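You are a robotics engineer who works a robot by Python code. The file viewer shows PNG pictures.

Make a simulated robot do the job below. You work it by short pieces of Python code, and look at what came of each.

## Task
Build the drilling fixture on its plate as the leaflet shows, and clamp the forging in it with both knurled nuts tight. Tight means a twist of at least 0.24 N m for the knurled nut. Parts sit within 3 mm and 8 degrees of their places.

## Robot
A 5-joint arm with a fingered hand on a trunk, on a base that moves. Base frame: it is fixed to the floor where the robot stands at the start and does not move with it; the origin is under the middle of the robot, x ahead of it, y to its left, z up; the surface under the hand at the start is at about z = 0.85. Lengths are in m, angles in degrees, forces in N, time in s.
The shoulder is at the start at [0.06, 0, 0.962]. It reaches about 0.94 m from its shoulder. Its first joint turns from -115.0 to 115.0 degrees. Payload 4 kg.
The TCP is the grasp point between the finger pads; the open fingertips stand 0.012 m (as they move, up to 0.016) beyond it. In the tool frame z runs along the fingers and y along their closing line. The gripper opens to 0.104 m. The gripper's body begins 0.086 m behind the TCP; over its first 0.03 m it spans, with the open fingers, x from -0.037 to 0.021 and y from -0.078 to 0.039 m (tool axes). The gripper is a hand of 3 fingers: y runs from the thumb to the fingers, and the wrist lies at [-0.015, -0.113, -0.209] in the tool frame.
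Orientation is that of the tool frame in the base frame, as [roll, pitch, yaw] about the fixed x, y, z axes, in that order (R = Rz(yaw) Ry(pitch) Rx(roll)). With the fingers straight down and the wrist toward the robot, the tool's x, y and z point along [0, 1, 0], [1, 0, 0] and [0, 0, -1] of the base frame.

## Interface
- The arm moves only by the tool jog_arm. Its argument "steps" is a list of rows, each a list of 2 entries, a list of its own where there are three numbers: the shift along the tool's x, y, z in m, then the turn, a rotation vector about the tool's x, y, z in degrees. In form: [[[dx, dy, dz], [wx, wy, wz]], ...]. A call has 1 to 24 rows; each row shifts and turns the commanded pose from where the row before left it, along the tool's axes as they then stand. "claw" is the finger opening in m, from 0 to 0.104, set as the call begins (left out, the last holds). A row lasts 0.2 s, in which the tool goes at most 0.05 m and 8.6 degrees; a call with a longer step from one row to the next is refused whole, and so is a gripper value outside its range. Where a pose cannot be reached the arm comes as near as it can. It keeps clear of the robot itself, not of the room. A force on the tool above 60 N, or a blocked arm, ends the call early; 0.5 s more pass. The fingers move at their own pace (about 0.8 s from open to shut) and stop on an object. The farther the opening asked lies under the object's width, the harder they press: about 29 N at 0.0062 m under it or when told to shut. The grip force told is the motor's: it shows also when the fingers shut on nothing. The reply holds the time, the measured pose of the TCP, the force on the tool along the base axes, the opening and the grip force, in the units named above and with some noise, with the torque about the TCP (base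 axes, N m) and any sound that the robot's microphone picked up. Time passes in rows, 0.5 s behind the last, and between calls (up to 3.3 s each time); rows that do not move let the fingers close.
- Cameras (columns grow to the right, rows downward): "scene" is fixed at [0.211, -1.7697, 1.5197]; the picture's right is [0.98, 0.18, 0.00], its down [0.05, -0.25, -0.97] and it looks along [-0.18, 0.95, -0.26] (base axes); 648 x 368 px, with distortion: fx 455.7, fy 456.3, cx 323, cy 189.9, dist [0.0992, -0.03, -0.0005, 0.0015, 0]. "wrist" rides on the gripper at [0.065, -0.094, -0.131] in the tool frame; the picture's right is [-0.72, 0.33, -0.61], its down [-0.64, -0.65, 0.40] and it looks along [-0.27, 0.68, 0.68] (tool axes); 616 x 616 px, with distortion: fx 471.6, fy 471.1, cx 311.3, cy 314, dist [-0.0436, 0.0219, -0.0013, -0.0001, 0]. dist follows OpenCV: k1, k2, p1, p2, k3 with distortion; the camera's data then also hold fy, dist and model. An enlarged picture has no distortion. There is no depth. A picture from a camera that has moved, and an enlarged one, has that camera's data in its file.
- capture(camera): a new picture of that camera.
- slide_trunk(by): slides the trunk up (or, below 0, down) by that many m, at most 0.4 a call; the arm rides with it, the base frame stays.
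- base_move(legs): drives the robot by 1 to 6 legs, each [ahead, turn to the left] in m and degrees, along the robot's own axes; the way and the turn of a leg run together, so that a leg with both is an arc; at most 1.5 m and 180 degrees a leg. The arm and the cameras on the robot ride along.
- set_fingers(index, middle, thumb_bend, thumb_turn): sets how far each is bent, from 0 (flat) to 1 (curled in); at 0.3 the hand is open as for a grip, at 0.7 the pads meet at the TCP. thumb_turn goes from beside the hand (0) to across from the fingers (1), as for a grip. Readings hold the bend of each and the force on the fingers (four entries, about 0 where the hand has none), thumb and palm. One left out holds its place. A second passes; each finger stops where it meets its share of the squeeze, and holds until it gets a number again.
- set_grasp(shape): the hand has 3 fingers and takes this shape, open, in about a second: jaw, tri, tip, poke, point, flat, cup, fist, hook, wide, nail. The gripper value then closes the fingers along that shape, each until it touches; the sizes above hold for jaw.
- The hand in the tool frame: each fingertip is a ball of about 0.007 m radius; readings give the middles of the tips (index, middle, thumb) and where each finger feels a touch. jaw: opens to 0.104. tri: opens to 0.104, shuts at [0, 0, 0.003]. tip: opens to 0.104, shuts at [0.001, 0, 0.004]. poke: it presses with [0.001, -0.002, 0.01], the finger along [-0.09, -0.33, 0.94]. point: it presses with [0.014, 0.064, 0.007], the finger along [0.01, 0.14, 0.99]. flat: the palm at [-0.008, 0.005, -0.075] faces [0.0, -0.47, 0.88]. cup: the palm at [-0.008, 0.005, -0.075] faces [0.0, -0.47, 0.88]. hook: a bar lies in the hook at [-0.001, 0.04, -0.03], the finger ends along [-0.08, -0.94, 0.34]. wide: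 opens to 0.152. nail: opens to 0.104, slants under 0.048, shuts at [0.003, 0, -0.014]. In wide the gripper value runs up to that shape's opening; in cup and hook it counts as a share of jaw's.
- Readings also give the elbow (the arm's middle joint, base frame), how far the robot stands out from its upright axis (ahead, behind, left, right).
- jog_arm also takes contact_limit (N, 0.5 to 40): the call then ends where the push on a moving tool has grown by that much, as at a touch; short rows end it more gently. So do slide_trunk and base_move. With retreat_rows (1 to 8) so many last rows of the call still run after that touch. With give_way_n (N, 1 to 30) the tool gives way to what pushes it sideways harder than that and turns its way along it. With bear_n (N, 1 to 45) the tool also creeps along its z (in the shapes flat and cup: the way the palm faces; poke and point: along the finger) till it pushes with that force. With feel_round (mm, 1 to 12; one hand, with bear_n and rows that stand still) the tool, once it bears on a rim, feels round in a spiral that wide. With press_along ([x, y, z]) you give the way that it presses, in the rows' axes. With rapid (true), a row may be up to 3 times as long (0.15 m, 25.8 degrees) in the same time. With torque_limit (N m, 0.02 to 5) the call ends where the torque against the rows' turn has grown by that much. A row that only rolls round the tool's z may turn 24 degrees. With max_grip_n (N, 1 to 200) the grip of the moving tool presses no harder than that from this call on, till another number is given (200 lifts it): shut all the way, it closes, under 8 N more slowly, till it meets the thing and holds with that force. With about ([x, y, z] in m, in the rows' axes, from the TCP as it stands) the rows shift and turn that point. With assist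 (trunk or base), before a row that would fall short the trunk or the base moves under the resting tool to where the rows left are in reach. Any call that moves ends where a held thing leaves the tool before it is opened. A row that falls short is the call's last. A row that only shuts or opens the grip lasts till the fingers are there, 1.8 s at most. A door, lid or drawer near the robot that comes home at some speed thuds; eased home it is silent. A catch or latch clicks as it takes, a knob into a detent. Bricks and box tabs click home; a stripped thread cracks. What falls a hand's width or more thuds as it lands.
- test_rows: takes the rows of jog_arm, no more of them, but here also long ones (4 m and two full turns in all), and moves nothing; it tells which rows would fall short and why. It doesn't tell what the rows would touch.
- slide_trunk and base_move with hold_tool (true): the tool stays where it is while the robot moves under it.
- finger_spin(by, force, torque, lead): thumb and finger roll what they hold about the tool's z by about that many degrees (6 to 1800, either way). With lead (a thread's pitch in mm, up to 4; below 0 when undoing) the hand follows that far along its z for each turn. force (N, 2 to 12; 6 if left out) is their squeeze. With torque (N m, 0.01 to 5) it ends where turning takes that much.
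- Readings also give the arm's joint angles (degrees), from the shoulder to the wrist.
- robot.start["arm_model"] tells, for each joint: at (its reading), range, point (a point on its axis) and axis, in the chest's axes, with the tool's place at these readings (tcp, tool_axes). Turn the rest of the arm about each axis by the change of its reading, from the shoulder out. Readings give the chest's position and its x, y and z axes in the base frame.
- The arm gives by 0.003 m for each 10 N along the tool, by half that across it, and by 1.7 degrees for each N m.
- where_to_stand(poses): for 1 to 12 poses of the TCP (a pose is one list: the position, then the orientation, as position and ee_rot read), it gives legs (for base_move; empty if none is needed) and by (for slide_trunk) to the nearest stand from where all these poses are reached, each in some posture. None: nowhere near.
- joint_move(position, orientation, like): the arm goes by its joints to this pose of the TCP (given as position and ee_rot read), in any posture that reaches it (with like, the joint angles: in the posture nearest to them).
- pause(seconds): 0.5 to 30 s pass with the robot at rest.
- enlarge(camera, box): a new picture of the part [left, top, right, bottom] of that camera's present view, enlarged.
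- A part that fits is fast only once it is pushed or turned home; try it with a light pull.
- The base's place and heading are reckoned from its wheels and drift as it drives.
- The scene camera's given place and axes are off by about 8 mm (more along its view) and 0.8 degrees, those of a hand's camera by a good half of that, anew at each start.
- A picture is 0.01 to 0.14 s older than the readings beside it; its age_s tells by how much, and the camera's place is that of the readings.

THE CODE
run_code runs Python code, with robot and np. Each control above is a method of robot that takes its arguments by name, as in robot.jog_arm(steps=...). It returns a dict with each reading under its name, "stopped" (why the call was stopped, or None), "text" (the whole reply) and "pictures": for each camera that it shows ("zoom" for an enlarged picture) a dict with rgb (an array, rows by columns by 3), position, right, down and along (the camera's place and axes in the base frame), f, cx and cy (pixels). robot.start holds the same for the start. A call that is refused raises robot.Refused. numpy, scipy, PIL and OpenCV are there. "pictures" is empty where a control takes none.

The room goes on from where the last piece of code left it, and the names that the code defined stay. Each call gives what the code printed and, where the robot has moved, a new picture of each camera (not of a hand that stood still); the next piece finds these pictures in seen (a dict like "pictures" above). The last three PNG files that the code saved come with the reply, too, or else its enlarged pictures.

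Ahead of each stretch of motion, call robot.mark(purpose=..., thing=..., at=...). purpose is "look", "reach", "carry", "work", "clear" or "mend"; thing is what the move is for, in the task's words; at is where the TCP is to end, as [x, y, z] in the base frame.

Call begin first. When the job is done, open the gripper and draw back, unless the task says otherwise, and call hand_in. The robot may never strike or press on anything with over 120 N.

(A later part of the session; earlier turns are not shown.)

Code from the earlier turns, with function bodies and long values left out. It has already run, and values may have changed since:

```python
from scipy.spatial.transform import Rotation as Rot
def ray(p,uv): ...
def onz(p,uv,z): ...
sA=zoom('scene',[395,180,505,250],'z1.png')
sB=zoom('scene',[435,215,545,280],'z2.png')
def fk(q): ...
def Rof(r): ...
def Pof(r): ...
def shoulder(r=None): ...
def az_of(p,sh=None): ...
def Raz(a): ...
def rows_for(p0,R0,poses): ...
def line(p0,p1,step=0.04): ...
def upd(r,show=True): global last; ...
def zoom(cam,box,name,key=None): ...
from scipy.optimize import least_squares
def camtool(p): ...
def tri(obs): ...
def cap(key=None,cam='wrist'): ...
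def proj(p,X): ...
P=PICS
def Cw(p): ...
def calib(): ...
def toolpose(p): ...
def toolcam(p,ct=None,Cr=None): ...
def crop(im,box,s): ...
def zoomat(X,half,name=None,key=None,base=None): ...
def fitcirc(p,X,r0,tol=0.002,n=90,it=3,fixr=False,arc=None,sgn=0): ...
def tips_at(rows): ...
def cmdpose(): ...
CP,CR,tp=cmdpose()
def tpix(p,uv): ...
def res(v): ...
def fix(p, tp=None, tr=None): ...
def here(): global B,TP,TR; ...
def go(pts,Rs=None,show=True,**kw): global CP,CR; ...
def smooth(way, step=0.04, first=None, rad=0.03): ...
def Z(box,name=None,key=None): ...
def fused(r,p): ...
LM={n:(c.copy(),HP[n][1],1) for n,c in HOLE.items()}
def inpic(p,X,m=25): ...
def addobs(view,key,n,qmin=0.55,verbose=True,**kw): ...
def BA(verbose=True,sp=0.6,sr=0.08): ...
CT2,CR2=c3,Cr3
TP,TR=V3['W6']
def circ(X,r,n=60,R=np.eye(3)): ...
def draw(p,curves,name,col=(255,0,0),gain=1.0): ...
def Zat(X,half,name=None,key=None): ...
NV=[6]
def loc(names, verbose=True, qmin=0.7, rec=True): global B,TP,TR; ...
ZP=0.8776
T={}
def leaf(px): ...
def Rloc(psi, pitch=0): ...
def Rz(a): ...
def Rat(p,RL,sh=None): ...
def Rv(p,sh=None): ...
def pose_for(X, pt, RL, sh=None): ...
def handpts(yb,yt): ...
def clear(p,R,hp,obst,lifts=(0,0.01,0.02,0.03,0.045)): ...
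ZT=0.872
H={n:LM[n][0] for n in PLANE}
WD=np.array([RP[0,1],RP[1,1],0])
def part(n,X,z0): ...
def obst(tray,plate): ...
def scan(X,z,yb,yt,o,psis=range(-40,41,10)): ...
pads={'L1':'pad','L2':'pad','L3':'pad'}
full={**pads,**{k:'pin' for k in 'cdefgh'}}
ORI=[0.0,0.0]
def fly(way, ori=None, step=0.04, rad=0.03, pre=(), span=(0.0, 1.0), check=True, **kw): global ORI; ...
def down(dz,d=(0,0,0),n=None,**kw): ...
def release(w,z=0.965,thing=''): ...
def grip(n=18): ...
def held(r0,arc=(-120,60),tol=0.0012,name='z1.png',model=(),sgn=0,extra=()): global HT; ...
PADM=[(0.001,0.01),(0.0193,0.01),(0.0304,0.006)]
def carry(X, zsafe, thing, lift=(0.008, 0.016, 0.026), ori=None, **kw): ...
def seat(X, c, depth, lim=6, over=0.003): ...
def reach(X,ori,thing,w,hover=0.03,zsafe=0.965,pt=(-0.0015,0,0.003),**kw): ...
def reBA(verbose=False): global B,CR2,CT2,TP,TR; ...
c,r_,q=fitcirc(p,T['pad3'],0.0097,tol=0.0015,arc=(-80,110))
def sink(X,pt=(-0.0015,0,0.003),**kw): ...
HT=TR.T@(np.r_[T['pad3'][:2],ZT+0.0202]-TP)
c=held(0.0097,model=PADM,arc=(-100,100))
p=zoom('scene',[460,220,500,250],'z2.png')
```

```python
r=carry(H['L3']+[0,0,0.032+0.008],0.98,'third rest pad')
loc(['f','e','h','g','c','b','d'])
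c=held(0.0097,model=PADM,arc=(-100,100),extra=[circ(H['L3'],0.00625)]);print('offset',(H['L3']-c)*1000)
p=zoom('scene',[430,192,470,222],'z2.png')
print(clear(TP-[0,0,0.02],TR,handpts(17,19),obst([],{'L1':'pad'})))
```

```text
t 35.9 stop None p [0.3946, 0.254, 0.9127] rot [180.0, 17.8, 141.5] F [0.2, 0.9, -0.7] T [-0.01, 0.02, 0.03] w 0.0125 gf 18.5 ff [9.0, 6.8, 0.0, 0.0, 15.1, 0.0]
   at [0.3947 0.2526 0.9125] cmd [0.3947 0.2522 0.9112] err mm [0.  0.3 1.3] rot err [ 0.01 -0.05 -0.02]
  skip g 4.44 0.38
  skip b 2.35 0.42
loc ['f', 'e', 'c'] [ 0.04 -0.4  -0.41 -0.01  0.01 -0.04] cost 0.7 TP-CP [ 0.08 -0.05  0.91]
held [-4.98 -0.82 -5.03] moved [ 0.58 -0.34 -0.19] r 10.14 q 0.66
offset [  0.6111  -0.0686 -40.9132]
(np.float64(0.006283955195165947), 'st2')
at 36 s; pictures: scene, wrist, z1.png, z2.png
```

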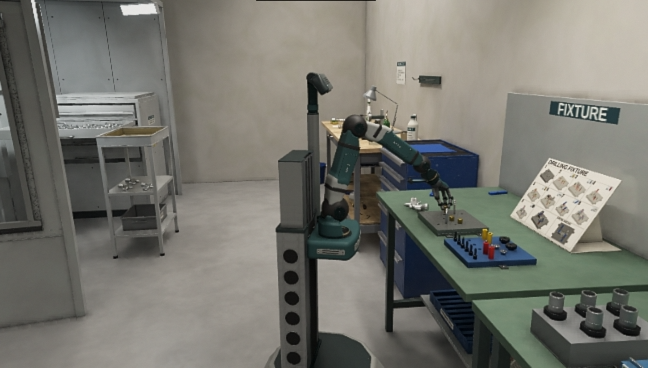

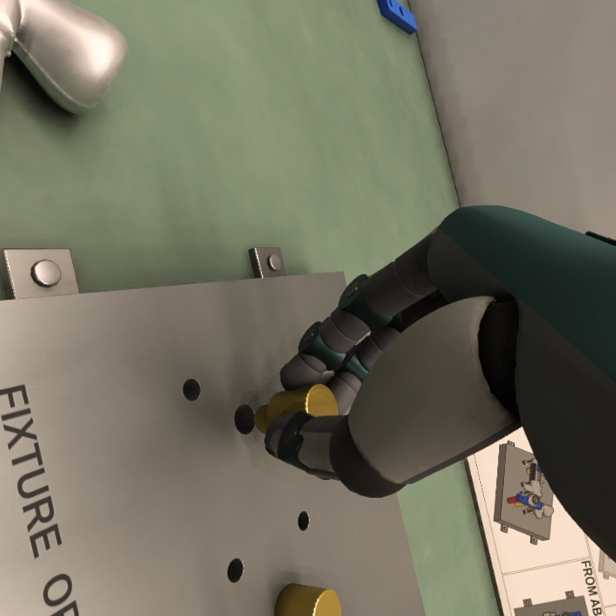

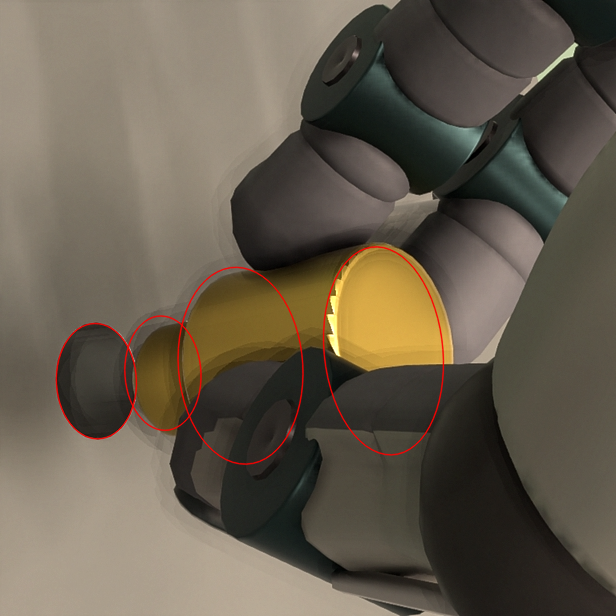

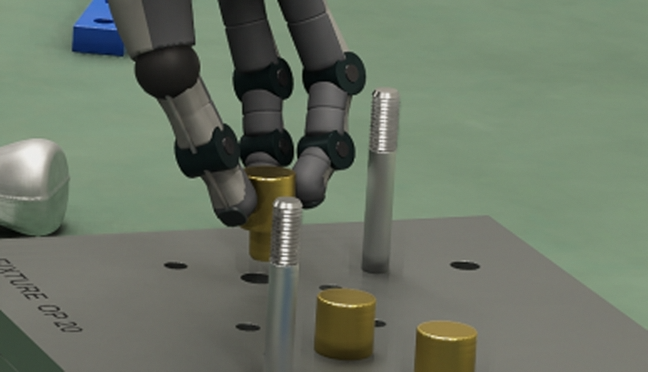

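```python
def fitbottom(p,X,r0,a=(-80,45),tol=0.0015,sgn=0):
    d=np.array(p['position'])-X;a0=np.degrees(np.arctan2(d[1],d[0]))
    return fitcirc(p,X,r0,tol=tol,fixr=True,arc=(a0+a[0],a0+a[1]),sgn=sgn,n=60)
# calibration on the first pad, which went in straight
p7=P['W7pad'];top7=p7['tp']+p7['tr']@np.array([-0.0019,0.0003,-0.0062])
for dz in (0.030,0.0304,0.031):
    b,_,q=fitbottom(p7,top7-[0,0,dz],0.006,a=(-60,25));print(dz,(b-top7)*1000,q)
p=P['held']
b,_,q=fitbottom(p,c-[0,0,0.030],0.006,a=(-70,50));print('tip',(b-c)*1000,q,'hole-tip',(H['L3']-b)*1000)
b2,_,q=fitbottom(p,c-[0,0,0.019],0.010,a=(-70,10));print('head',(b2-c)*1000,q)
draw(p,[circ(b,0.006),circ(b2,0.01),circ(c-[0,0,0.0005],0.01)],'z1.png',gain=1.3)
```

```text
0.03 [ -0.5708  -0.4352 -30.    ] 1.0
0.0304 [ -0.2947  -0.5129 -30.4   ] 1.0
0.031 [  0.1153  -0.6351 -31.    ] 1.0
tip [  0.6478  -1.239  -30.    ] 0.6166666666666667 hole-tip [ -0.0367   1.1704 -10.9132]
head [  0.2187  -0.4596 -19.    ] 0.95
at 36 s; pictures: z1.png
```

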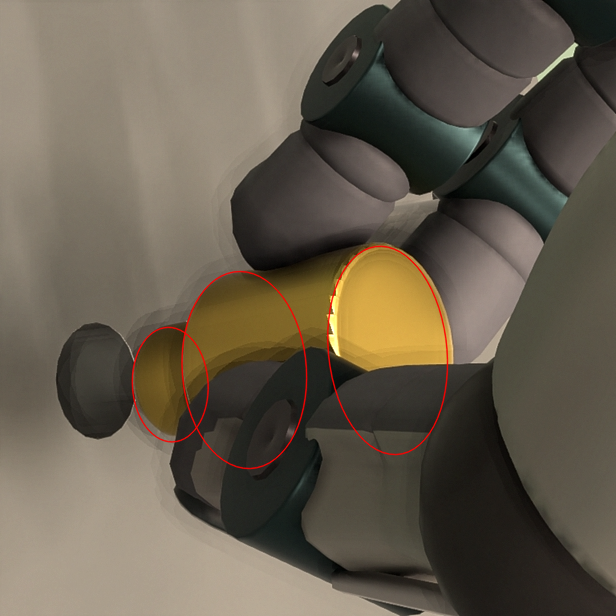

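```python
cc=np.r_[H['L3'][:2]-[-0.0002,0.0007],c[2]]
r,short=seat(H['L3']+[0,0,0.0202],cc,0.012)
p=Z([200,300,400,500],'z1.png')
p=zoom('scene',[430,192,470,222],'z2.png')
```

```text
t 37.2 stop stopped in row 3: the force on the tool changed by as much as was asked; the commanded pose now lies on the row's line, as far along as the tool got p [0.3941, 0.2543, 0.9047] rot [179.8, 17.8, 141.5] F [-1.3, -0.1, 1.4] T [0.02, 0.0, 0.03] w 0.014 gf 17.9 ff [9.2, 8.9, 0.1, 0.0, 16.0, 0.1]
   at [0.3945 0.2537 0.9038] cmd [0.3947 0.2533 0.9022] err mm [-0.2  0.4  1.6] rot err [-0.16 -0.08  0.03]
   sunk 8.4 of 20.7 mm
at 37 s; pictures: scene, wrist, z1.png, z2.png
```

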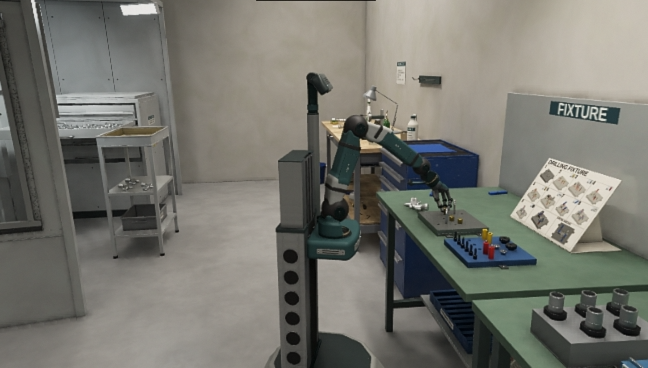

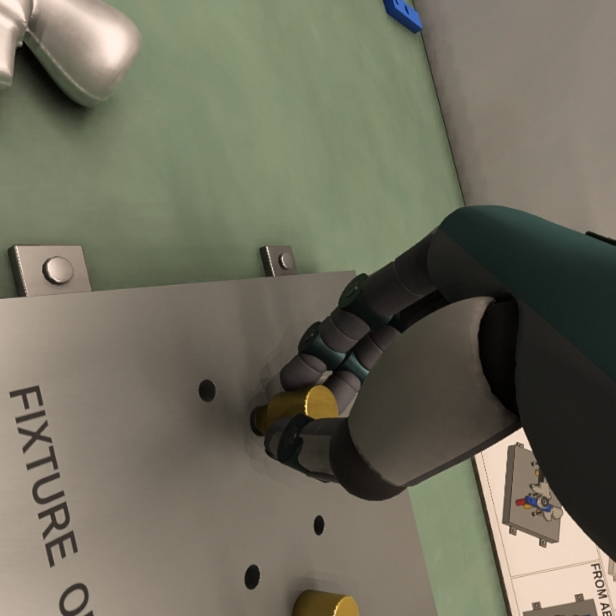

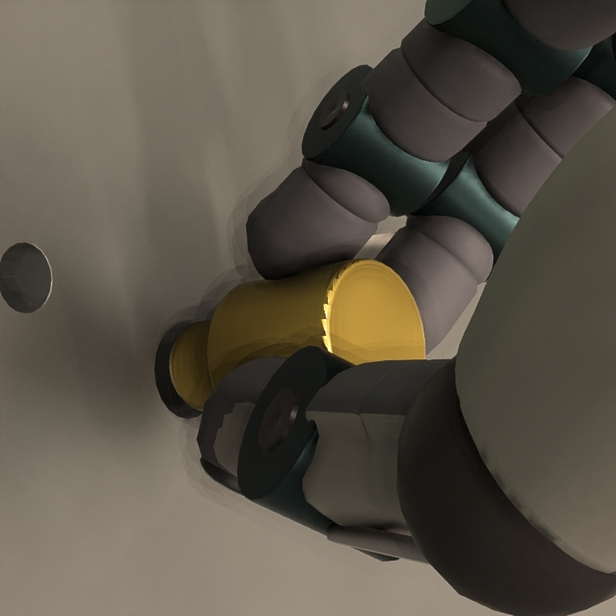

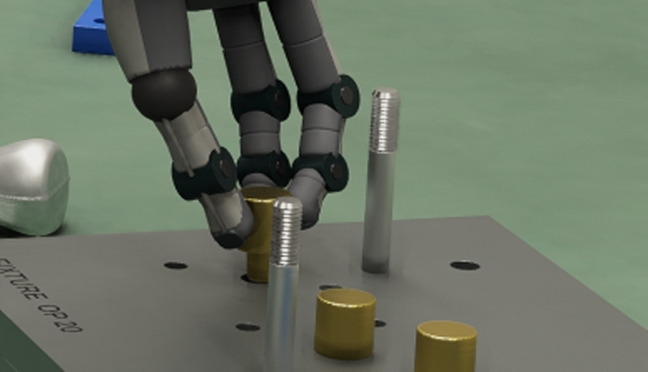

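```python
loc(['f','e','c'])
p=Z([225,350,335,460],None,'L3c')
for dz in (0.0005,0.001,0.0015):
    b,_,q=fitbottom(p,H['L3']+[0.0015,0,dz],0.0059,a=(-70,50),tol=0.001);print(dz,(b-H['L3'])*1000,q)
draw(p,[circ(H['L3'],0.00625),circ(b,0.0059)],'z1.png',gain=1.5)
print(B['position']-H['L3'])
p=zoom('scene',[436,204,454,218],'z2.png')
```

```text
loc ['f', 'e', 'c'] [ 0.06 -0.2  -0.34 -0.02  0.01 -0.02] cost 0.3 TP-CP [-0.16  0.17  1.27]
0.0005 [2.0534 0.3902 0.5   ] 0.7666666666666667
0.001 [1.5148 0.3412 1.    ] 0.75
0.0015 [0.9801 0.3042 1.5   ] 0.75
[-0.1474 -0.0082  0.1352]
at 37 s; pictures: z1.png, z2.png
```

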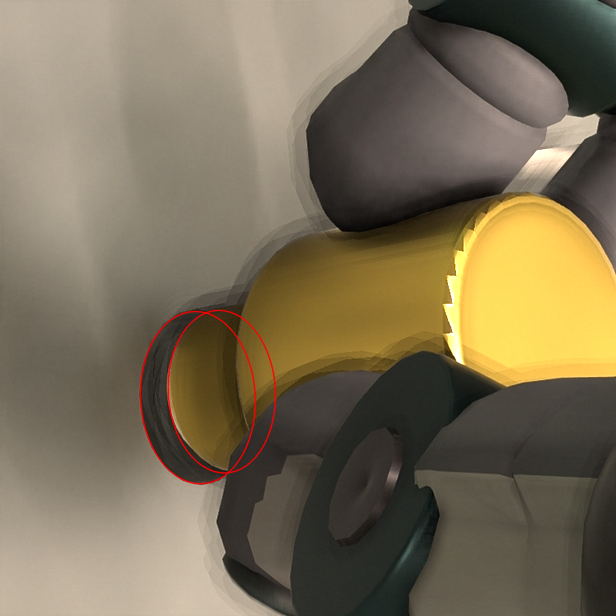

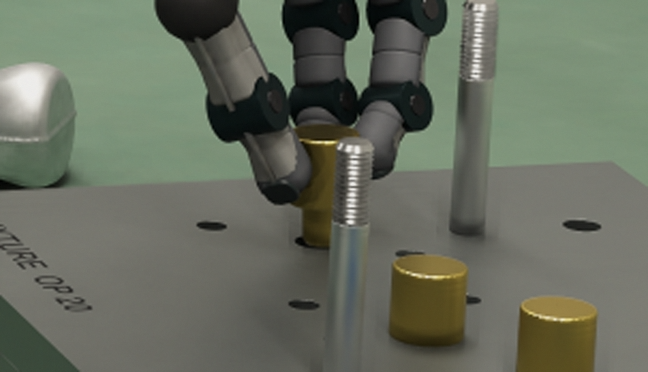

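```python
robot.mark(purpose='carry',thing='third rest pad',at=(CP+[-0.0017,-0.0004,-0.012]).tolist())
d=np.array([-0.0017,-0.00035,0]);z0=TP[2]
pts=[CP+d*0.6+[0,0,0.0015],CP+d+[0,0,0.001],CP+d-[0,0,0.005],CP+d-[0,0,0.010],CP+d-[0,0,0.014]]
r=go(pts,[Rat(p,Rloc(*ORI)) for p in pts],contact_limit=6);print('sunk',z0-TP[2])
p=Z([200,300,400,500],'z1.png')
p=zoom('scene',[430,192,470,222],'z2.png')
```

```text
t 39.0 stop stopped in row 5: the force on the tool changed by as much as was asked; the commanded pose now lies on the row's line, as far along as the tool got p [0.3928, 0.2541, 0.8911] rot [179.8, 17.8, 141.4] F [-0.8, -0.4, 0.7] T [-0.02, 0.01, -0.03] w 0.0141 gf 18.1 ff [9.2, 9.1, 0.0, 0.0, 16.4, 0.1]
   at [0.3934 0.2532 0.8915] cmd [0.393  0.2529 0.8918] err mm [ 0.4  0.3 -0.3] rot err [-0.09 -0.11  0.13]
sunk 0.011898725742339855
at 39 s; pictures: scene, wrist, z1.png, z2.png
```

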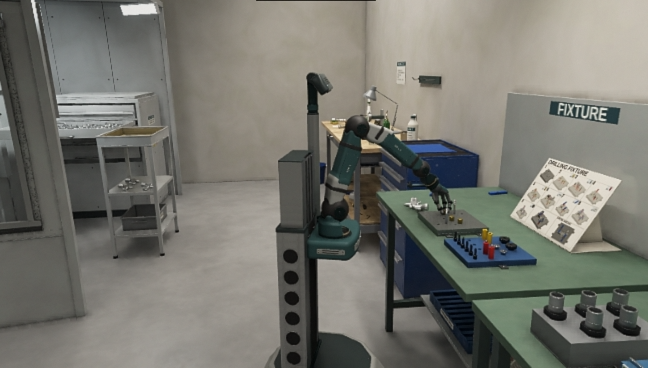

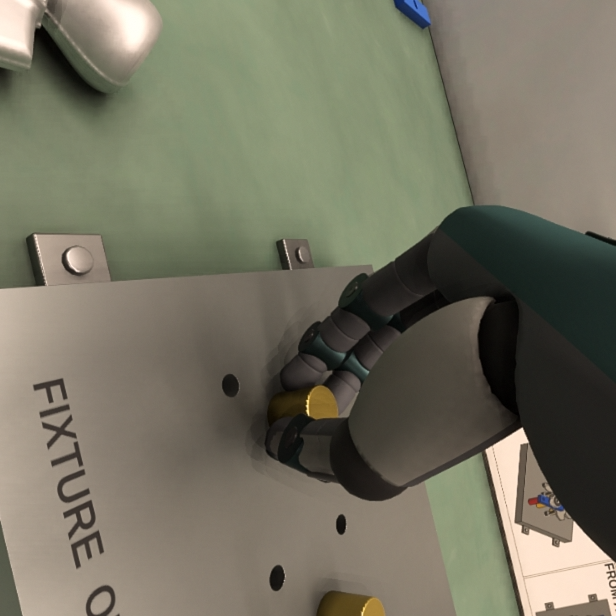

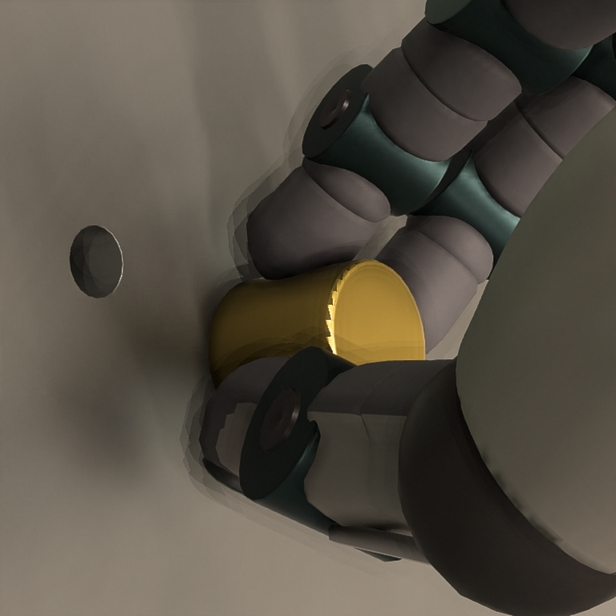

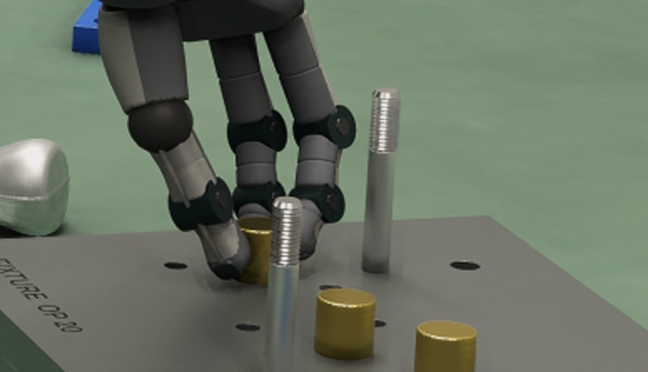

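```python
def scan2(X,z,yb,yt,o,psis,pitch=0):
    out=[]
    for psi in psis:
        p,R=pose_for(np.array([X[0],X[1],z]),[-0.002,0,0.003],Rloc(psi,pitch))
        hp=handpts(yb,yt);hp=np.vstack([hp,np.array([[6.3,yb+2,7.5,6],[-11,yb+2,7.5,6],[0,-yt-2,6,6]])/1000])
        a=clear(p,R,hp,{k:v for k,v in o.items() if k[:3]!='pad'});b=clear(p,R,hp,{k:v for k,v in o.items() if k[:3]=='pad'}) if any(k[:3]=='pad' for k in o) else (0.099,'')
        out.append('%d:%.0f(%s)/%.0f'%(psi,a[0]*1000,a[1],b[0]*1000))
    return ' '.join(out)
done={}
for h in 'gdhefc':
    print(h,scan2(H[h],ZP+.029,12,14,obst([],{**pads,**done}),range(-30,21,5)));done[h]='pin'
# scene camera: PnP on holes
sp=zoom('scene',[432,200,472,224],'z1.png','Scal')
print({a:b for a,b in sp.items() if a!='rgb'})
for n in ['c','e','b','d','st1','st2']: print(n,proj(sp,H[n]))
```

```text
g -30:6(st2)/1 -25:4(st2)/1 -20:3(st2)/1 -15:1(st2)/1 -10:-2(st2)/1 -5:-4(st2)/2 0:-8(st2)/3 5:-11(st2)/4 10:-13(st2)/5 15:-10(st2)/7 20:-6(st2)/8
d -30:1(st1)/5 -25:1(st1)/4 -20:1(st1)/3 -15:2(st1)/1 -10:2(st1)/1 -5:2(st1)/-0 0:1(st1)/-1 5:1(st1)/-1 10:0(st1)/-2 15:-1(st1)/-2 20:-2(st1)/-2
h -30:8(pind)/3 -25:13(pind)/2 -20:18(pind)/1 -15:22(st1)/0 -10:23(st1)/-0 -5:23(st1)/-0 0:23(st1)/-1 5:23(st1)/-1 10:22(st1)/-0 15:21(st1)/0 20:20(st1)/1
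e -30:7(pinh)/2 -25:9(pinh)/3 -20:10(pinh)/4 -15:11(pinh)/6 -10:12(pinh)/7 -5:14(pinh)/8 0:15(pinh)/9 5:14(ping)/10 10:12(ping)/11 15:10(ping)/12 20:10(ping)/14
f -30:12(pine)/16 -25:13(pine)/18 -20:13(pine)/19 -15:13(pine)/18 -10:14(pine)/17 -5:14(pine)/16 0:13(pine)/14 5:13(pine)/13 10:13(pine)/11 15:13(pine)/10 20:8(st2)/8
c -30:6(ping)/-1 -25:6(ping)/-1 -20:8(ping)/-1 -15:11(ping)/-1 -10:12(st2)/-0 -5:13(st2)/0 0:17(st2)/1 5:21(st2)/2 10:27(st2)/4 15:32(ping)/5 20:33(pingc)/6
{'position': array([ 0.211 , -1.7696,  1.5197]), 'right': array([0.9832, 0.1823, 0.    ]), 'down': array([ 0.0468, -0.2525, -0.9665]), 'along': array([-0.1762,  0.9503, -0.2568]), 'f': 7133.1, 'cx': -1676.2, 'cy': -157.2, 'age_s': 0.034, 'tcp': array([0.3928, 0.2541, 0.8911]), 'R': array([[-0.7441,  0.623 ,  0.2411],
       [ 0.594 ,  0.7822, -0.188 ],
       [-0.3057,  0.0033, -0.9521]])}
c [[137.922  241.0206]]
e [[227.4667 319.9235]]
b [[501.0277 246.22  ]]
d [[409.4081 418.0028]]
st1 [[279.9573 159.5731]]
st2 [[406.3078  24.2647]]
at 39 s; pictures: z1.png
```

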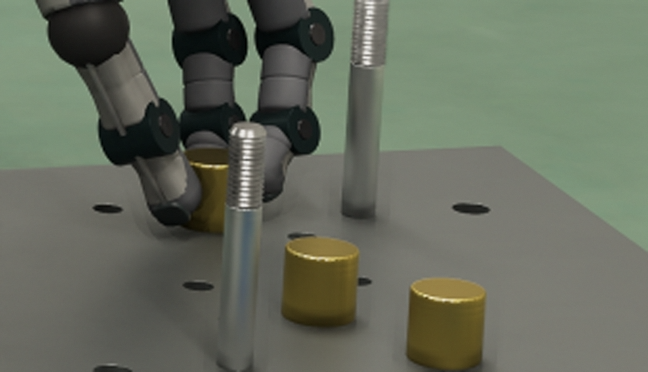

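```python
SO=[(sp,(108,208.3),H['c']),(sp,(198,285.7),H['e']),(sp,(471,208.3),H['b']),(sp,(247,125.5),H['st1']),
 (sp,(321.5,247),H['L1']+[0,0,.02]),(sp,(448,288),H['L2']+[0,0,.02]),
 (sA,(335,214.3),H['L1']),(sA,(378,229),H['L2']),(sA,(356,236.5),H['d']),(sA,(348,202),H['f']),(sA,(330,187),H['g']),
 (P['S3'],(32,160),T['pin1']),(P['S3'],(77,199),T['pin2']),(P['S3'],(123,238),T['pin3']),(P['S3'],(443,190),T['yel2']),(P['S3'],(621,244),T['nut1']),(sB,(247,187.5),T['pin6']),(sB,(444,166),T['nut2'])]
S0=robot.start['pictures']['scene']
def sfix(p,x=None):
    x=SX if x is None else x
    q=dict(p);C=Cw(S0)@Rot.from_rotvec(np.radians(x[3:6])).as_matrix()
    q['position']=np.array(S0['position'])+x[:3]/1000;q['right'],q['down'],q['along']=C.T;return q
def f(x):
    return np.concatenate([(proj(sfix(p,x),X)[0]-uv)*1850/p['f']/0.25 for p,uv,X in SO]+[x[:3]/12,x[3:]/0.8])
s=least_squares(f,np.zeros(6),loss='soft_l1');SX=s.x;print(SX,np.round(f(SX)[:-6].reshape(-1,2)*0.25,2).tolist())
def SZ(X,half=0.04,name='z2.png',curves=(),gain=1.0):
    u,v=proj(sfix(S0),X)[0];h=half*260
    p=sfix(zoom('scene',[u-h*1.7,v-h,u+h*1.7,v+h],None))
    draw(p,curves,name,gain=gain);return p
H['a']=onz(sfix(sA),(265,233),ZP);print('a',H['a'],H['st1']-0.034*WD)
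release(0.026,z=0.975,thing='third rest pad')
r=reach(np.r_[T['pin6'][:2],ZT+0.0285],[-20,0],'first locating pin',0.020,hover=0.027,zsafe=0.975)
print(r['fingertips'])
Z([200,320,400,520],'z1.png','Vpin')
SZ(T['pin6'])
```

```text
[-0.5652 -7.2205  4.5086 -0.0495  0.2742  1.042 ] [[0.04, 0.14], [0.14, 0.06], [-0.53, -0.24], [0.2, 0.08], [0.19, 0.11], [0.01, -0.04], [0.08, -0.05], [-0.06, -0.44], [0.39, -0.2], [-0.02, 0.04], [-0.21, 0.14], [-0.18, 0.13], [-0.42, -0.09], [-0.44, 0.17], [0.05, -0.17], [-0.37, 0.04], [0.29, -0.3], [0.87, 0.75]]
a [0.3612 0.1153 0.8776] [0.3614 0.1148 0.9457]
t 41.1 stop None p [0.3931, 0.2522, 0.9742] rot [179.9, 17.9, 141.5] F [-0.9, 0.2, 0.4] T [0.01, -0.01, -0.03] w 0.0253 gf 0.0 ff [0.0, 0.1, 0.1, 0.0, 0.0, 0.0]
   at [0.3934 0.2522 0.974 ] cmd [0.393  0.2529 0.975 ] err mm [ 0.4 -0.7 -1. ] rot err [-0.1  -0.17  0.12]
t 44.6 stop None p [0.4637, -0.2215, 0.9308] rot [-180.0, -15.7, 44.3] F [-0.2, 0.0, -0.1] T [0.0, -0.02, 0.0] w 0.0187 gf 0.0 ff [0.0, 0.0, 0.0, 0.0, 0.0, 0.0]
   at [ 0.4636 -0.2223  0.9307] cmd [ 0.462  -0.2218  0.9308] err mm [ 1.6 -0.5 -0.1] rot err [ 0.18 -0.21 -0.17]
[[0.0058, 0.0169, 0.0041], [-0.0102, 0.0172, 0.0036], [-0.0001, -0.0181, 0.0034]]
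at 45 s; pictures: scene, wrist, z1.png, z2.png
```

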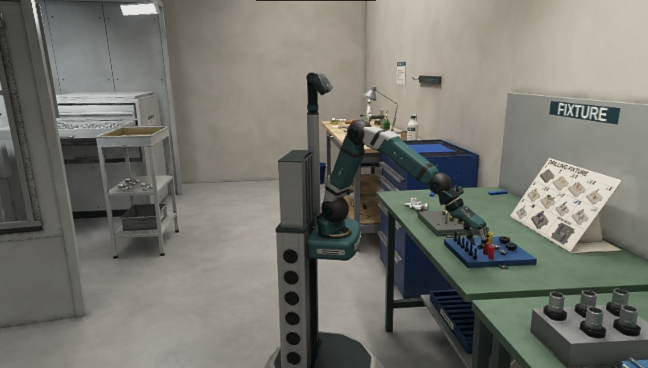

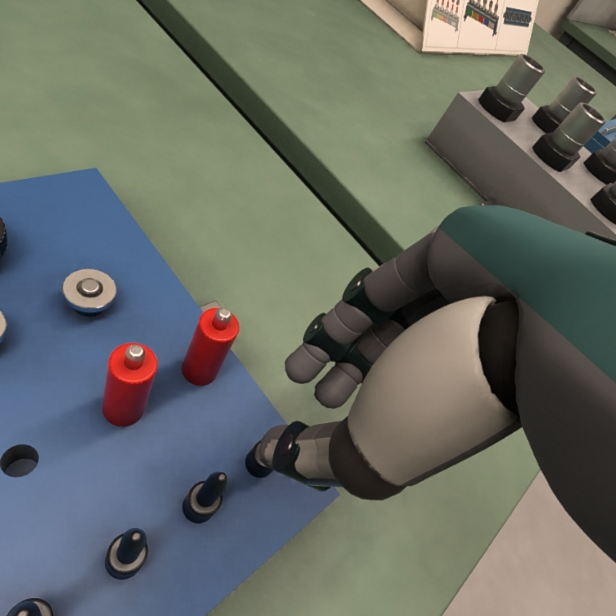

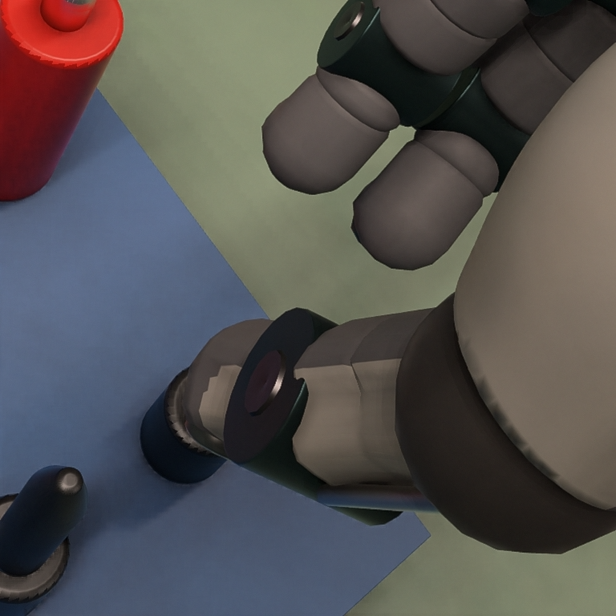

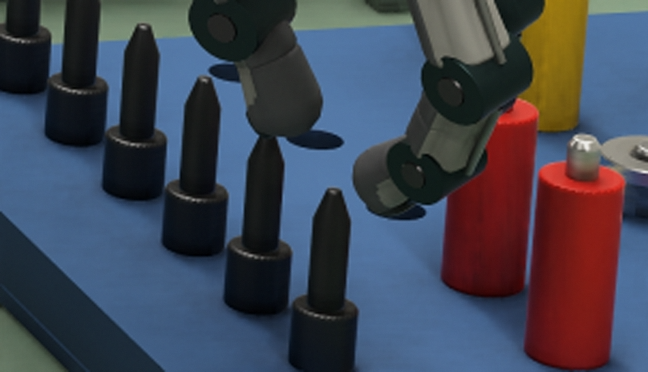

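```python
LM['th3']=(np.r_[0.4903,-0.1273,ZT],0.00658,1)
p=Z([90,290,250,450],'z3.png','Vred');Z([40,240,140,340],None,'Vwas2');Z([90,440,270,616],None,'Vp45');Z([0,410,100,510],None,'Vth3')
print('th3',fitcirc(P['Vth3'],LM['th3'][0],0.00658,sgn=1,tol=0.002))
for n,uv in [('red1',(135,353)),('red2',(224,316))]:
    X=onz(B,uv,0.9235);print(n,X,'shoulder',fitcirc(p,np.r_[X[:2],0.916],0.0085,tol=0.0015,sgn=0))
X=onz(B,(90,288),0.8835);print('was2',fitcirc(P['Vwas2'],X,0.0118,tol=0.0015))
print(onz(B,(221,479),0.9125),T['pin5'],onz(B,(138,535),0.9125),T['pin4'])
r=sink(np.r_[T['pin6'][:2],ZT+0.0285],pt=(-0.002,0,0.003))
r=grip(12)
Z([220,320,380,480],'z1.png')
SZ(T['pin6']-[0,0,0.01])
```

```text
th3 (array([ 0.4905, -0.1279,  0.872 ]), np.float64(0.006579762958174024), 1.0)
red1 [ 0.5015 -0.1691  0.9235] shoulder (array([ 0.5017, -0.1693,  0.916 ]), np.float64(0.008719387373556048), 0.7777777777777778)
red2 [ 0.5123 -0.2077  0.9235] shoulder (array([ 0.5132, -0.2079,  0.916 ]), np.float64(0.008688188842463645), 0.7111111111111111)
was2 (array([ 0.5631, -0.1661,  0.8835]), np.float64(0.011594936163946606), 0.8222222222222222)
[ 0.4509 -0.1887  0.9125] [ 0.4516 -0.1891  0.9127] [ 0.4421 -0.1575  0.9125] [ 0.442  -0.1568  0.9125]
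   sink [ -1.2   0.9 -26.8]
t 45.6 stop None p [0.4624, -0.2206, 0.9041] rot [179.9, -15.7, 44.4] F [0.6, 0.8, 1.4] T [-0.01, -0.01, -0.01] w 0.0187 gf 0.1 ff [0.0, 0.0, 0.0, 0.0, 0.1, 0.0]
   at [ 0.4626 -0.2215  0.9046] cmd [ 0.4608 -0.2209  0.904 ] err mm [ 1.9 -0.6  0.6] rot err [ 0.03 -0.24 -0.25]
t 47.1 stop None p [0.4609, -0.2211, 0.9044] rot [179.9, -15.6, 44.4] F [-2.3, 1.7, 1.1] T [-0.06, 0.02, -0.01] w 0.0 gf 11.8 ff [6.9, 7.2, 0.1, 0.0, 10.1, 0.1]
   at [ 0.4613 -0.2218  0.9045] cmd [ 0.4608 -0.2209  0.904 ] err mm [ 0.5 -0.9  0.5] rot err [ 0.13 -0.35 -0.22]
   tips [[0.0059, -0.0011, 0.003], [-0.0114, 0.0076, 0.0037], [0.0001, -0.0074, 0.003]] touch [[0.0029, 0.0005, 0.0004], [-0.0067, 0.005, 0.0087], [0.0003, -0.0022, 0.0029]]
at 47 s; pictures: scene, wrist, z3.png, z1.png, z2.png
```

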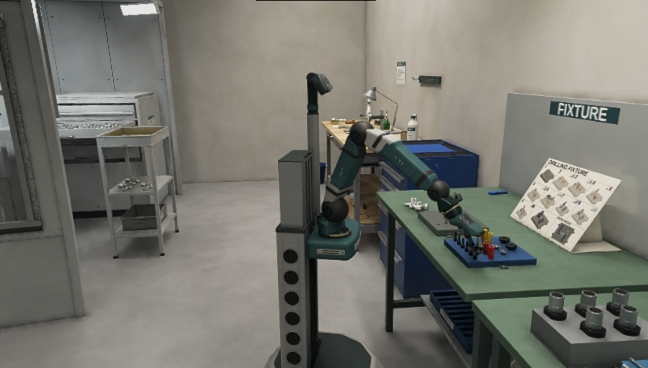

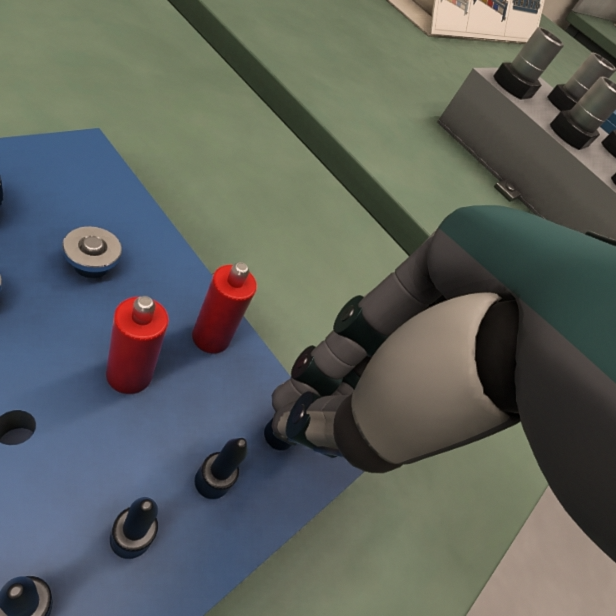

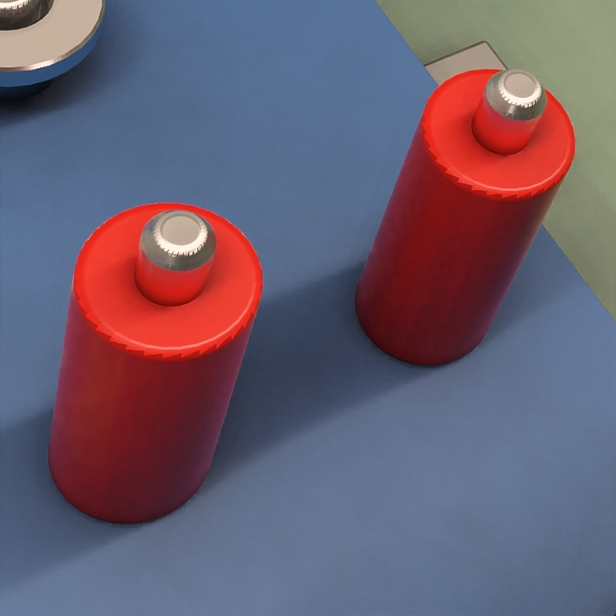

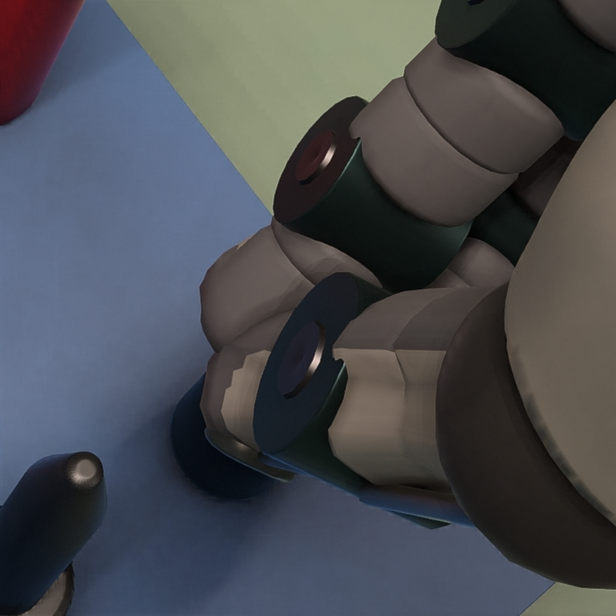

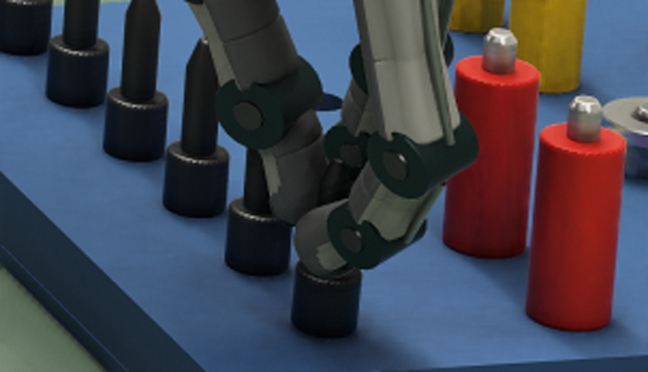

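```python
T['red1']=np.array([0.5016,-0.1692,0.9235]);T['red2']=np.array([0.5130,-0.2078,0.9235]);T['was2']=np.array([0.5631,-0.1661,0.8835]);LM['th3']=(np.r_[0.4904,-0.1276,ZT],0.00658,1)
robot.mark(purpose='mend',thing='first locating pin',at=[float(CP[0]),float(CP[1]),0.945])
r=fly([[CP[0],CP[1],0.945]],pre=[CP.copy(),CP+[0,0,0.012]],claw=0.02)
r=upd(robot.set_grasp(shape='tip'));print(r['text']);here()
SZ(TP,0.09)
```

```text
t 49.0 stop None p [0.461, -0.2204, 0.944] rot [-180.0, -15.7, 44.3] F [-0.5, -0.5, -0.3] T [-0.01, -0.01, 0.0] w 0.0191 gf 0.1 ff [0.0, 0.0, 0.0, 0.0, 0.0, 0.0]
   at [ 0.462  -0.2212  0.9444] cmd [ 0.4608 -0.2209  0.945 ] err mm [ 1.2 -0.3 -0.6] rot err [ 0.13 -0.22 -0.16]
t 49.9 stop None p [0.4611, -0.2203, 0.9438] rot [-180.0, -15.7, 44.3] F [-0.6, 0.0, 0.3] T [0.03, -0.01, -0.02] w 0.0984 gf 0.0 ff [0.1, 0.0, 0.0, 0.0, 0.1, 0.0]
clock: 49.9
position: [0.4611, -0.2203, 0.9438]
ee_rot: [-180.0, -15.7, 44.3]
ft_force: [-0.6, 0.0, 0.3]
torque: [0.03, -0.01, -0.02]
grip_width: 0.0984
finger_force: 0.0
shape: tip
bend: [0.31, 0.91, 0.34, 0.98]
finger forces: [0.1, 0.0, 0.0, 0.0, 0.1, 0.0]
fingertips: [[0.0002, 0.0578, 0.0033], [-0.0091, -0.0056, -0.0427], [-0.0001, -0.0586, 0.0023]]
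joint angles: [25.8, 12.3, 0.0, 107.4, 0.0, 20.6, 25.1]
elbow: [0.0367, -0.0487, 1.2864]
trunk travel left (down, up): [-0.475, 0.515]
robot x, y, heading: [-0.1241, 0.0012, -0.2]
stands out: [0.635, 0.286, 0.326, 0.326]
chest position: [-0.1201, -0.0008, 0.9618]
chest axes: [[1.0, -0.0003, 0.0], [0.0003, 1.0, 0.0], [0.0, 0.0, 1.0]]
at 50 s; pictures: scene, wrist, z2.png
```

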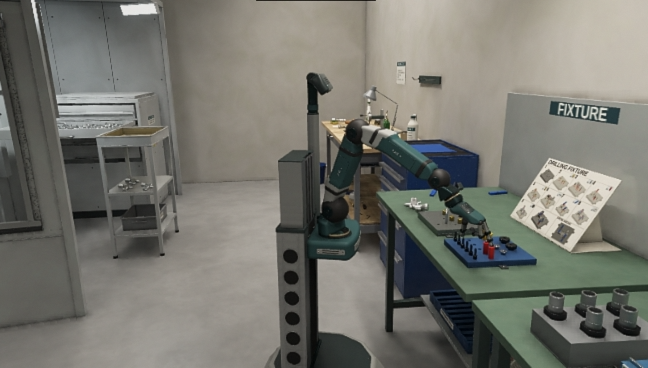

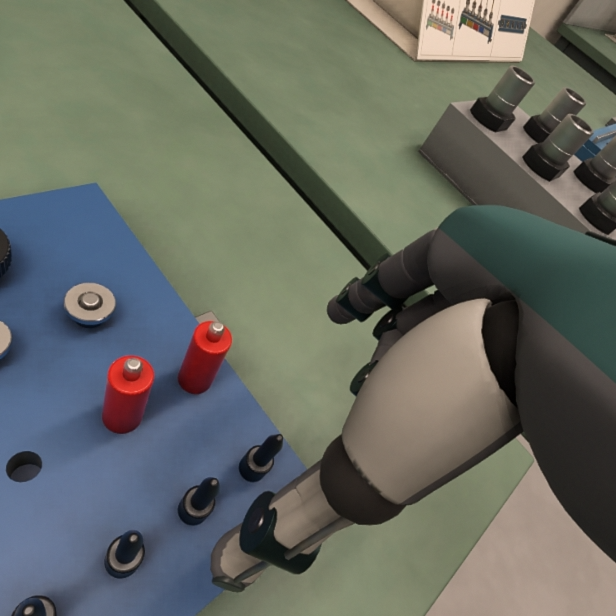

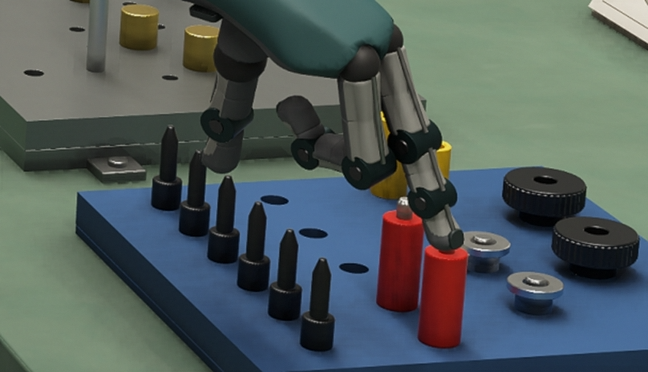

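```python
SHAPE=['tip']
_hj=handpts
def handpts(yb,yt,shape=None):
    shape=shape or SHAPE[0]
    if shape=='jaw': return _hj(yb,yt)
    chs=[[(0,yb,3.5,7),(1.5,yb+14.4,-4.7-0.43*(yb-12.6),8.5),(3.5,43+0.8*(yb-12.6),-29.7-0.52*(yb-12.6),9),(6.3,38.6,-76,9)],
     [(-9,-5.6,-42.7,7),(-10,4,-27,8.5),(-11,34,-27,9),(-11,38.6,-76,9)],
     [(0,-yt,2.6,7.3),(0,-yt-6.5,-19.5,10),(0,-30-0.8*(yt-15.5),-52.5,11.5),(0,-20,-85,16)]]
    segs=[s for ch in chs for s in zip(ch[:-1],ch[1:])]
    return np.vstack([np.array([np.array(a)+(np.array(b)-a)*t for a,b in segs for t in np.linspace(0,1,8)]),[[0,yb+2,7.5,6],[0,-yt-2,6,6]]])/1000
def scan2(X,z,yb,yt,o,psis,pitch=0,x0=0.0):
    out=[]
    for psi in psis:
        p,R=pose_for(np.array([X[0],X[1],z]),[x0,0,0.003],Rloc(psi,pitch))
        hp=handpts(yb,yt)
        a=clear(p,R,hp,{k:v for k,v in o.items() if k[:3]!='pad'});b=clear(p,R,hp,{k:v for k,v in o.items() if k[:3]=='pad'}) if any(k[:3]=='pad' for k in o) else (0.099,'')
        out.append('%d:%.0f(%s)/%.0f'%(psi,a[0]*1000,a[1],b[0]*1000))
    return ' '.join(out)
done={}
for h in 'gdhefc':
    print(h,scan2(H[h],ZP+.028,13,13,obst([],{**pads,**done}),range(-25,16,5)));done[h]='pin'
for pitch in (0,10,20):
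    for h in 'ab': print(h,pitch,scan2(H[h],ZP+.036,17,17,obst([],full),range(-30,31,10),pitch))
p=Z([225,410,325,510],'z1.png');X=onz(p,(340,190),0.9125);print(X,T['pin6'])
```

```text
g -25:12(st2)/-0 -20:11(st2)/-0 -15:8(st2)/0 -10:5(st2)/1 -5:3(st2)/2 0:-1(st2)/4 5:-4(st2)/5 10:-8(st2)/7 15:-11(st2)/8
d -25:3(st1)/9 -20:3(st1)/8 -15:3(st1)/7 -10:3(st1)/5 -5:3(st1)/4 0:3(st1)/3 5:3(st1)/3 10:2(st1)/2 15:1(st1)/1
h -25:4(st1)/-2 -20:6(st1)/-2 -15:9(st1)/-2 -10:11(st1)/-2 -5:14(st1)/-2 0:17(st1)/-2 5:19(st1)/-2 10:20(st1)/-2 15:20(st1)/-2
e -25:5(pinh)/9 -20:7(pinh)/11 -15:10(pinh)/13 -10:12(pinh)/14 -5:14(pinh)/16 0:16(pinh)/17 5:18(ping)/18 10:14(ping)/19 15:12(ping)/20
f -25:12(pine)/18 -20:13(pine)/17 -15:13(pine)/16 -10:14(pine)/15 -5:14(pine)/14 0:14(pine)/13 5:14(pine)/11 10:14(pine)/10 15:14(pine)/9
c -25:10(ping)/4 -20:11(ping)/5 -15:13(ping)/6 -10:16(ping)/7 -5:19(st2)/8 0:21(st2)/9 5:24(st2)/10 10:28(st2)/11 15:33(st2)/12
a 0 -30:8(st1)/57 -20:2(st1)/52 -10:-6(st1)/47 0:-13(st1)/42 10:-10(st1)/39 20:-4(st1)/37 30:7(st1)/38
b 0 -30:-10(st2)/46 -20:-8(st2)/46 -10:-7(st2)/46 0:-6(st2)/46 10:-6(st2)/47 20:-6(st2)/48 30:-9(st2)/48
a 10 -30:8(st1)/54 -20:1(st1)/48 -10:-6(st1)/43 0:-12(st1)/38 10:-11(st1)/34 20:-6(st1)/32 30:4(st1)/34
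b 10 -30:-4(st2)/49 -20:-2(st2)/47 -10:-1(st2)/46 0:-0(st2)/46 10:-0(st2)/47 20:-1(st2)/49 30:-2(st2)/52
a 20 -30:7(st1)/49 -20:0(st1)/41 -10:-7(st1)/35 0:-12(st1)/33 10:-10(st1)/28 20:-8(st1)/25 30:-0(st1)/27
b 20 -30:3(st2)/50 -20:4(st2)/48 -10:4(st2)/48 0:4(st2)/48 10:5(st2)/49 20:5(st2)/51 30:5(st2)/53
[ 0.4599 -0.2216  0.9125] [ 0.4616 -0.2222  0.9125]
at 50 s; pictures: z1.png
```

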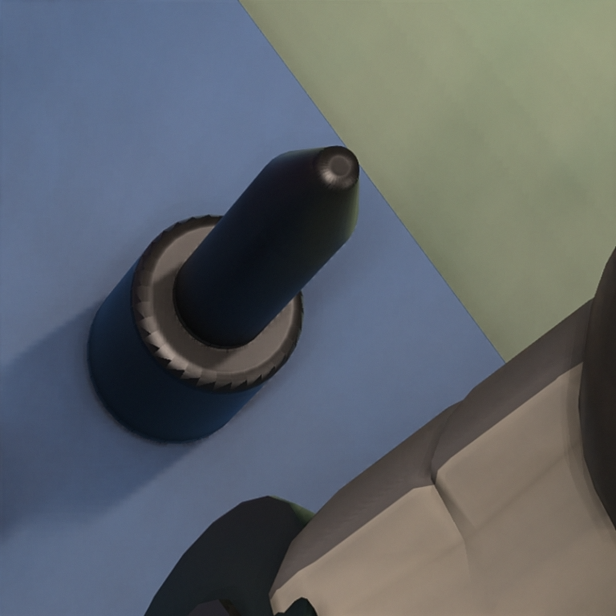

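```python
loc(['th3'],rec=False);p=fix(p)
X=onz(p,(338,165),0.9125);print(X,T['pin6'])
c,r_,q=fitcirc(p,np.r_[X[:2],ZT+0.0135],0.007,tol=0.001,arc=(90,260));print(c,r_,q)
T['pin6']=np.r_[X[:2],0.9125]
g,Rg=pose_for(np.r_[X[:2],ZT+0.028],(0,0,0.003),Rloc(-9))
robot.mark(purpose='reach',thing='first locating pin',at=g.tolist())
e=TP-CP
r=fly([g-e+[0,0,0.034],g-e+[0,0,0.018]],ori=[-9,0],claw=0.019,step=0.01,pre=[CP.copy()])
print(r['fingertips'])
loc(['th3'],rec=False)
print('pin in tool',TR.T@(np.r_[X[:2],ZT+0.028]+[0,0,TP[2]-g[2]]-TP))
Z([220,320,380,480],'z1.png')
SZ(T['pin6'])
```

```text
loc ['th3'] [-0.4   0.19 -0.13  0.01 -0.01 -0.01] cost 0.3 TP-CP [ 0.79 -0.04 -0.8 ]
[ 0.4612 -0.222   0.9125] [ 0.4616 -0.2222  0.9125]
[ 0.4609 -0.2221  0.8855] 0.006583344902038741 0.7555555555555555
t 52.6 stop None p [0.4611, -0.222, 0.9215] rot [180.0, -6.8, 55.7] F [-0.2, 0.2, -0.5] T [0.0, -0.01, 0.01] w 0.0171 gf 0.1 ff [0.0, 0.0, 0.1, 0.1, 0.0, 0.1]
   at [ 0.4607 -0.2227  0.921 ] cmd [ 0.4602 -0.2222  0.9218] err mm [ 0.4 -0.5 -0.8] rot err [ 0.01 -0.05  0.03]
[[0.0012, 0.0158, 0.0036], [-0.0096, -0.0037, -0.0465], [0.0002, -0.0178, 0.0034]]
no landmarks
pin in tool [0.0006 0.     0.0031]
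at 53 s; pictures: scene, wrist, z1.png, z2.png
```

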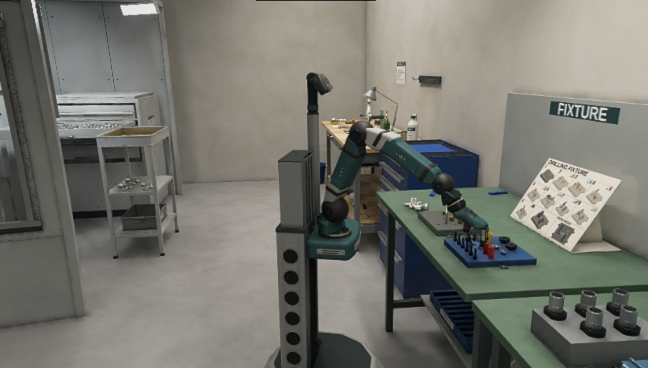

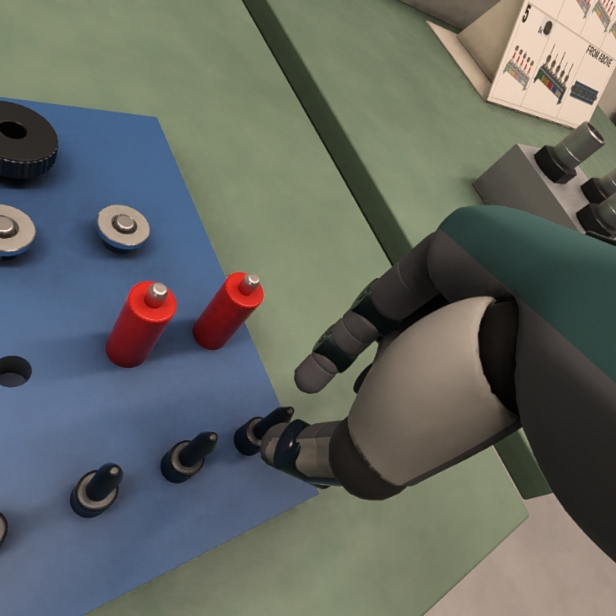

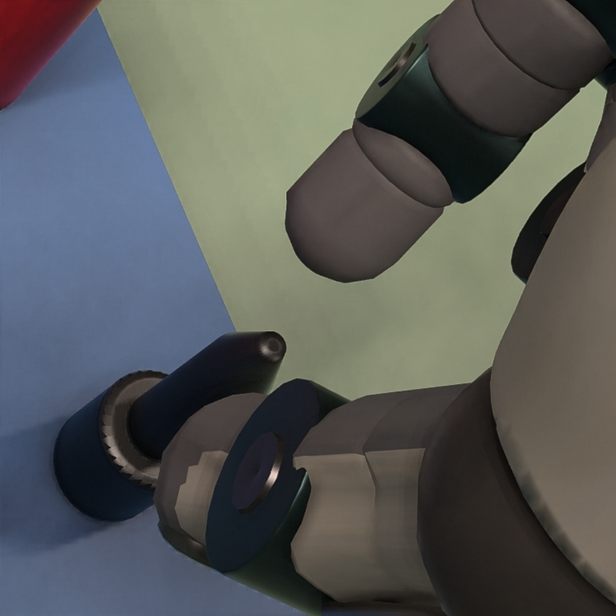

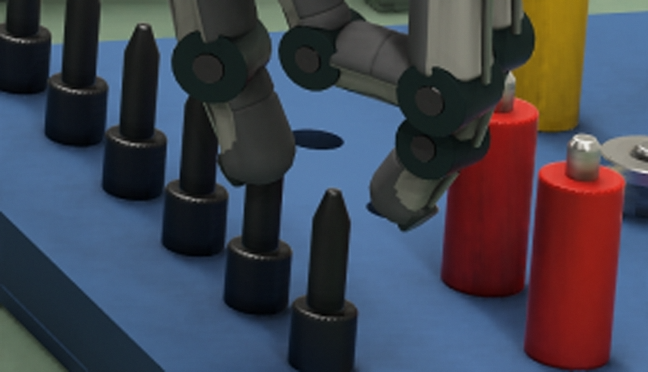

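```python
p=Z([220,320,380,480]);X=onz(p,(273,347),0.9125);print(X,T['pin6'])
r=sink(np.r_[X[:2],ZT+0.028],pt=(0.0006,0,0.003))
r=grip(14)
p=Z([220,320,380,480],'z1.png')
HT=TR.T@(np.r_[X[:2],ZT]-TP);print(HT)
SZ(T['pin6']-[0,0,0.01])
```

```text
[ 0.4616 -0.2213  0.9125] [ 0.4612 -0.222   0.9125]
   sink [  0.4   0.6 -18.1]
t 53.4 stop None p [0.4606, -0.2212, 0.9032] rot [-180.0, -6.8, 55.7] F [0.3, -0.1, -0.5] T [0.03, -0.02, -0.02] w 0.0171 gf 0.1 ff [0.0, 0.0, 0.1, 0.0, 0.1, 0.0]
   at [ 0.4608 -0.2218  0.9034] cmd [ 0.4606 -0.2216  0.9037] err mm [ 0.3 -0.2 -0.3] rot err [0.04 0.01 0.12]
t 54.9 stop None p [0.4604, -0.2187, 0.9036] rot [-179.9, -6.8, 55.8] F [-0.7, 5.6, 0.5] T [-0.02, 0.01, -0.02] w 0.0 gf 14.2 ff [0.1, 0.0, 0.0, 0.1, 0.1, 0.1]
   at [ 0.461  -0.2192  0.9028] cmd [ 0.4606 -0.2216  0.9037] err mm [ 0.4  2.4 -0.9] rot err [0.12 0.03 0.05]
   tips [[0.0027, -0.002, 0.0017], [-0.0089, -0.0038, -0.0526], [-0.0023, -0.0077, 0.0015]] touch None
[-0.0051  0.0018  0.0304]
at 55 s; pictures: scene, wrist, z1.png, z2.png
```

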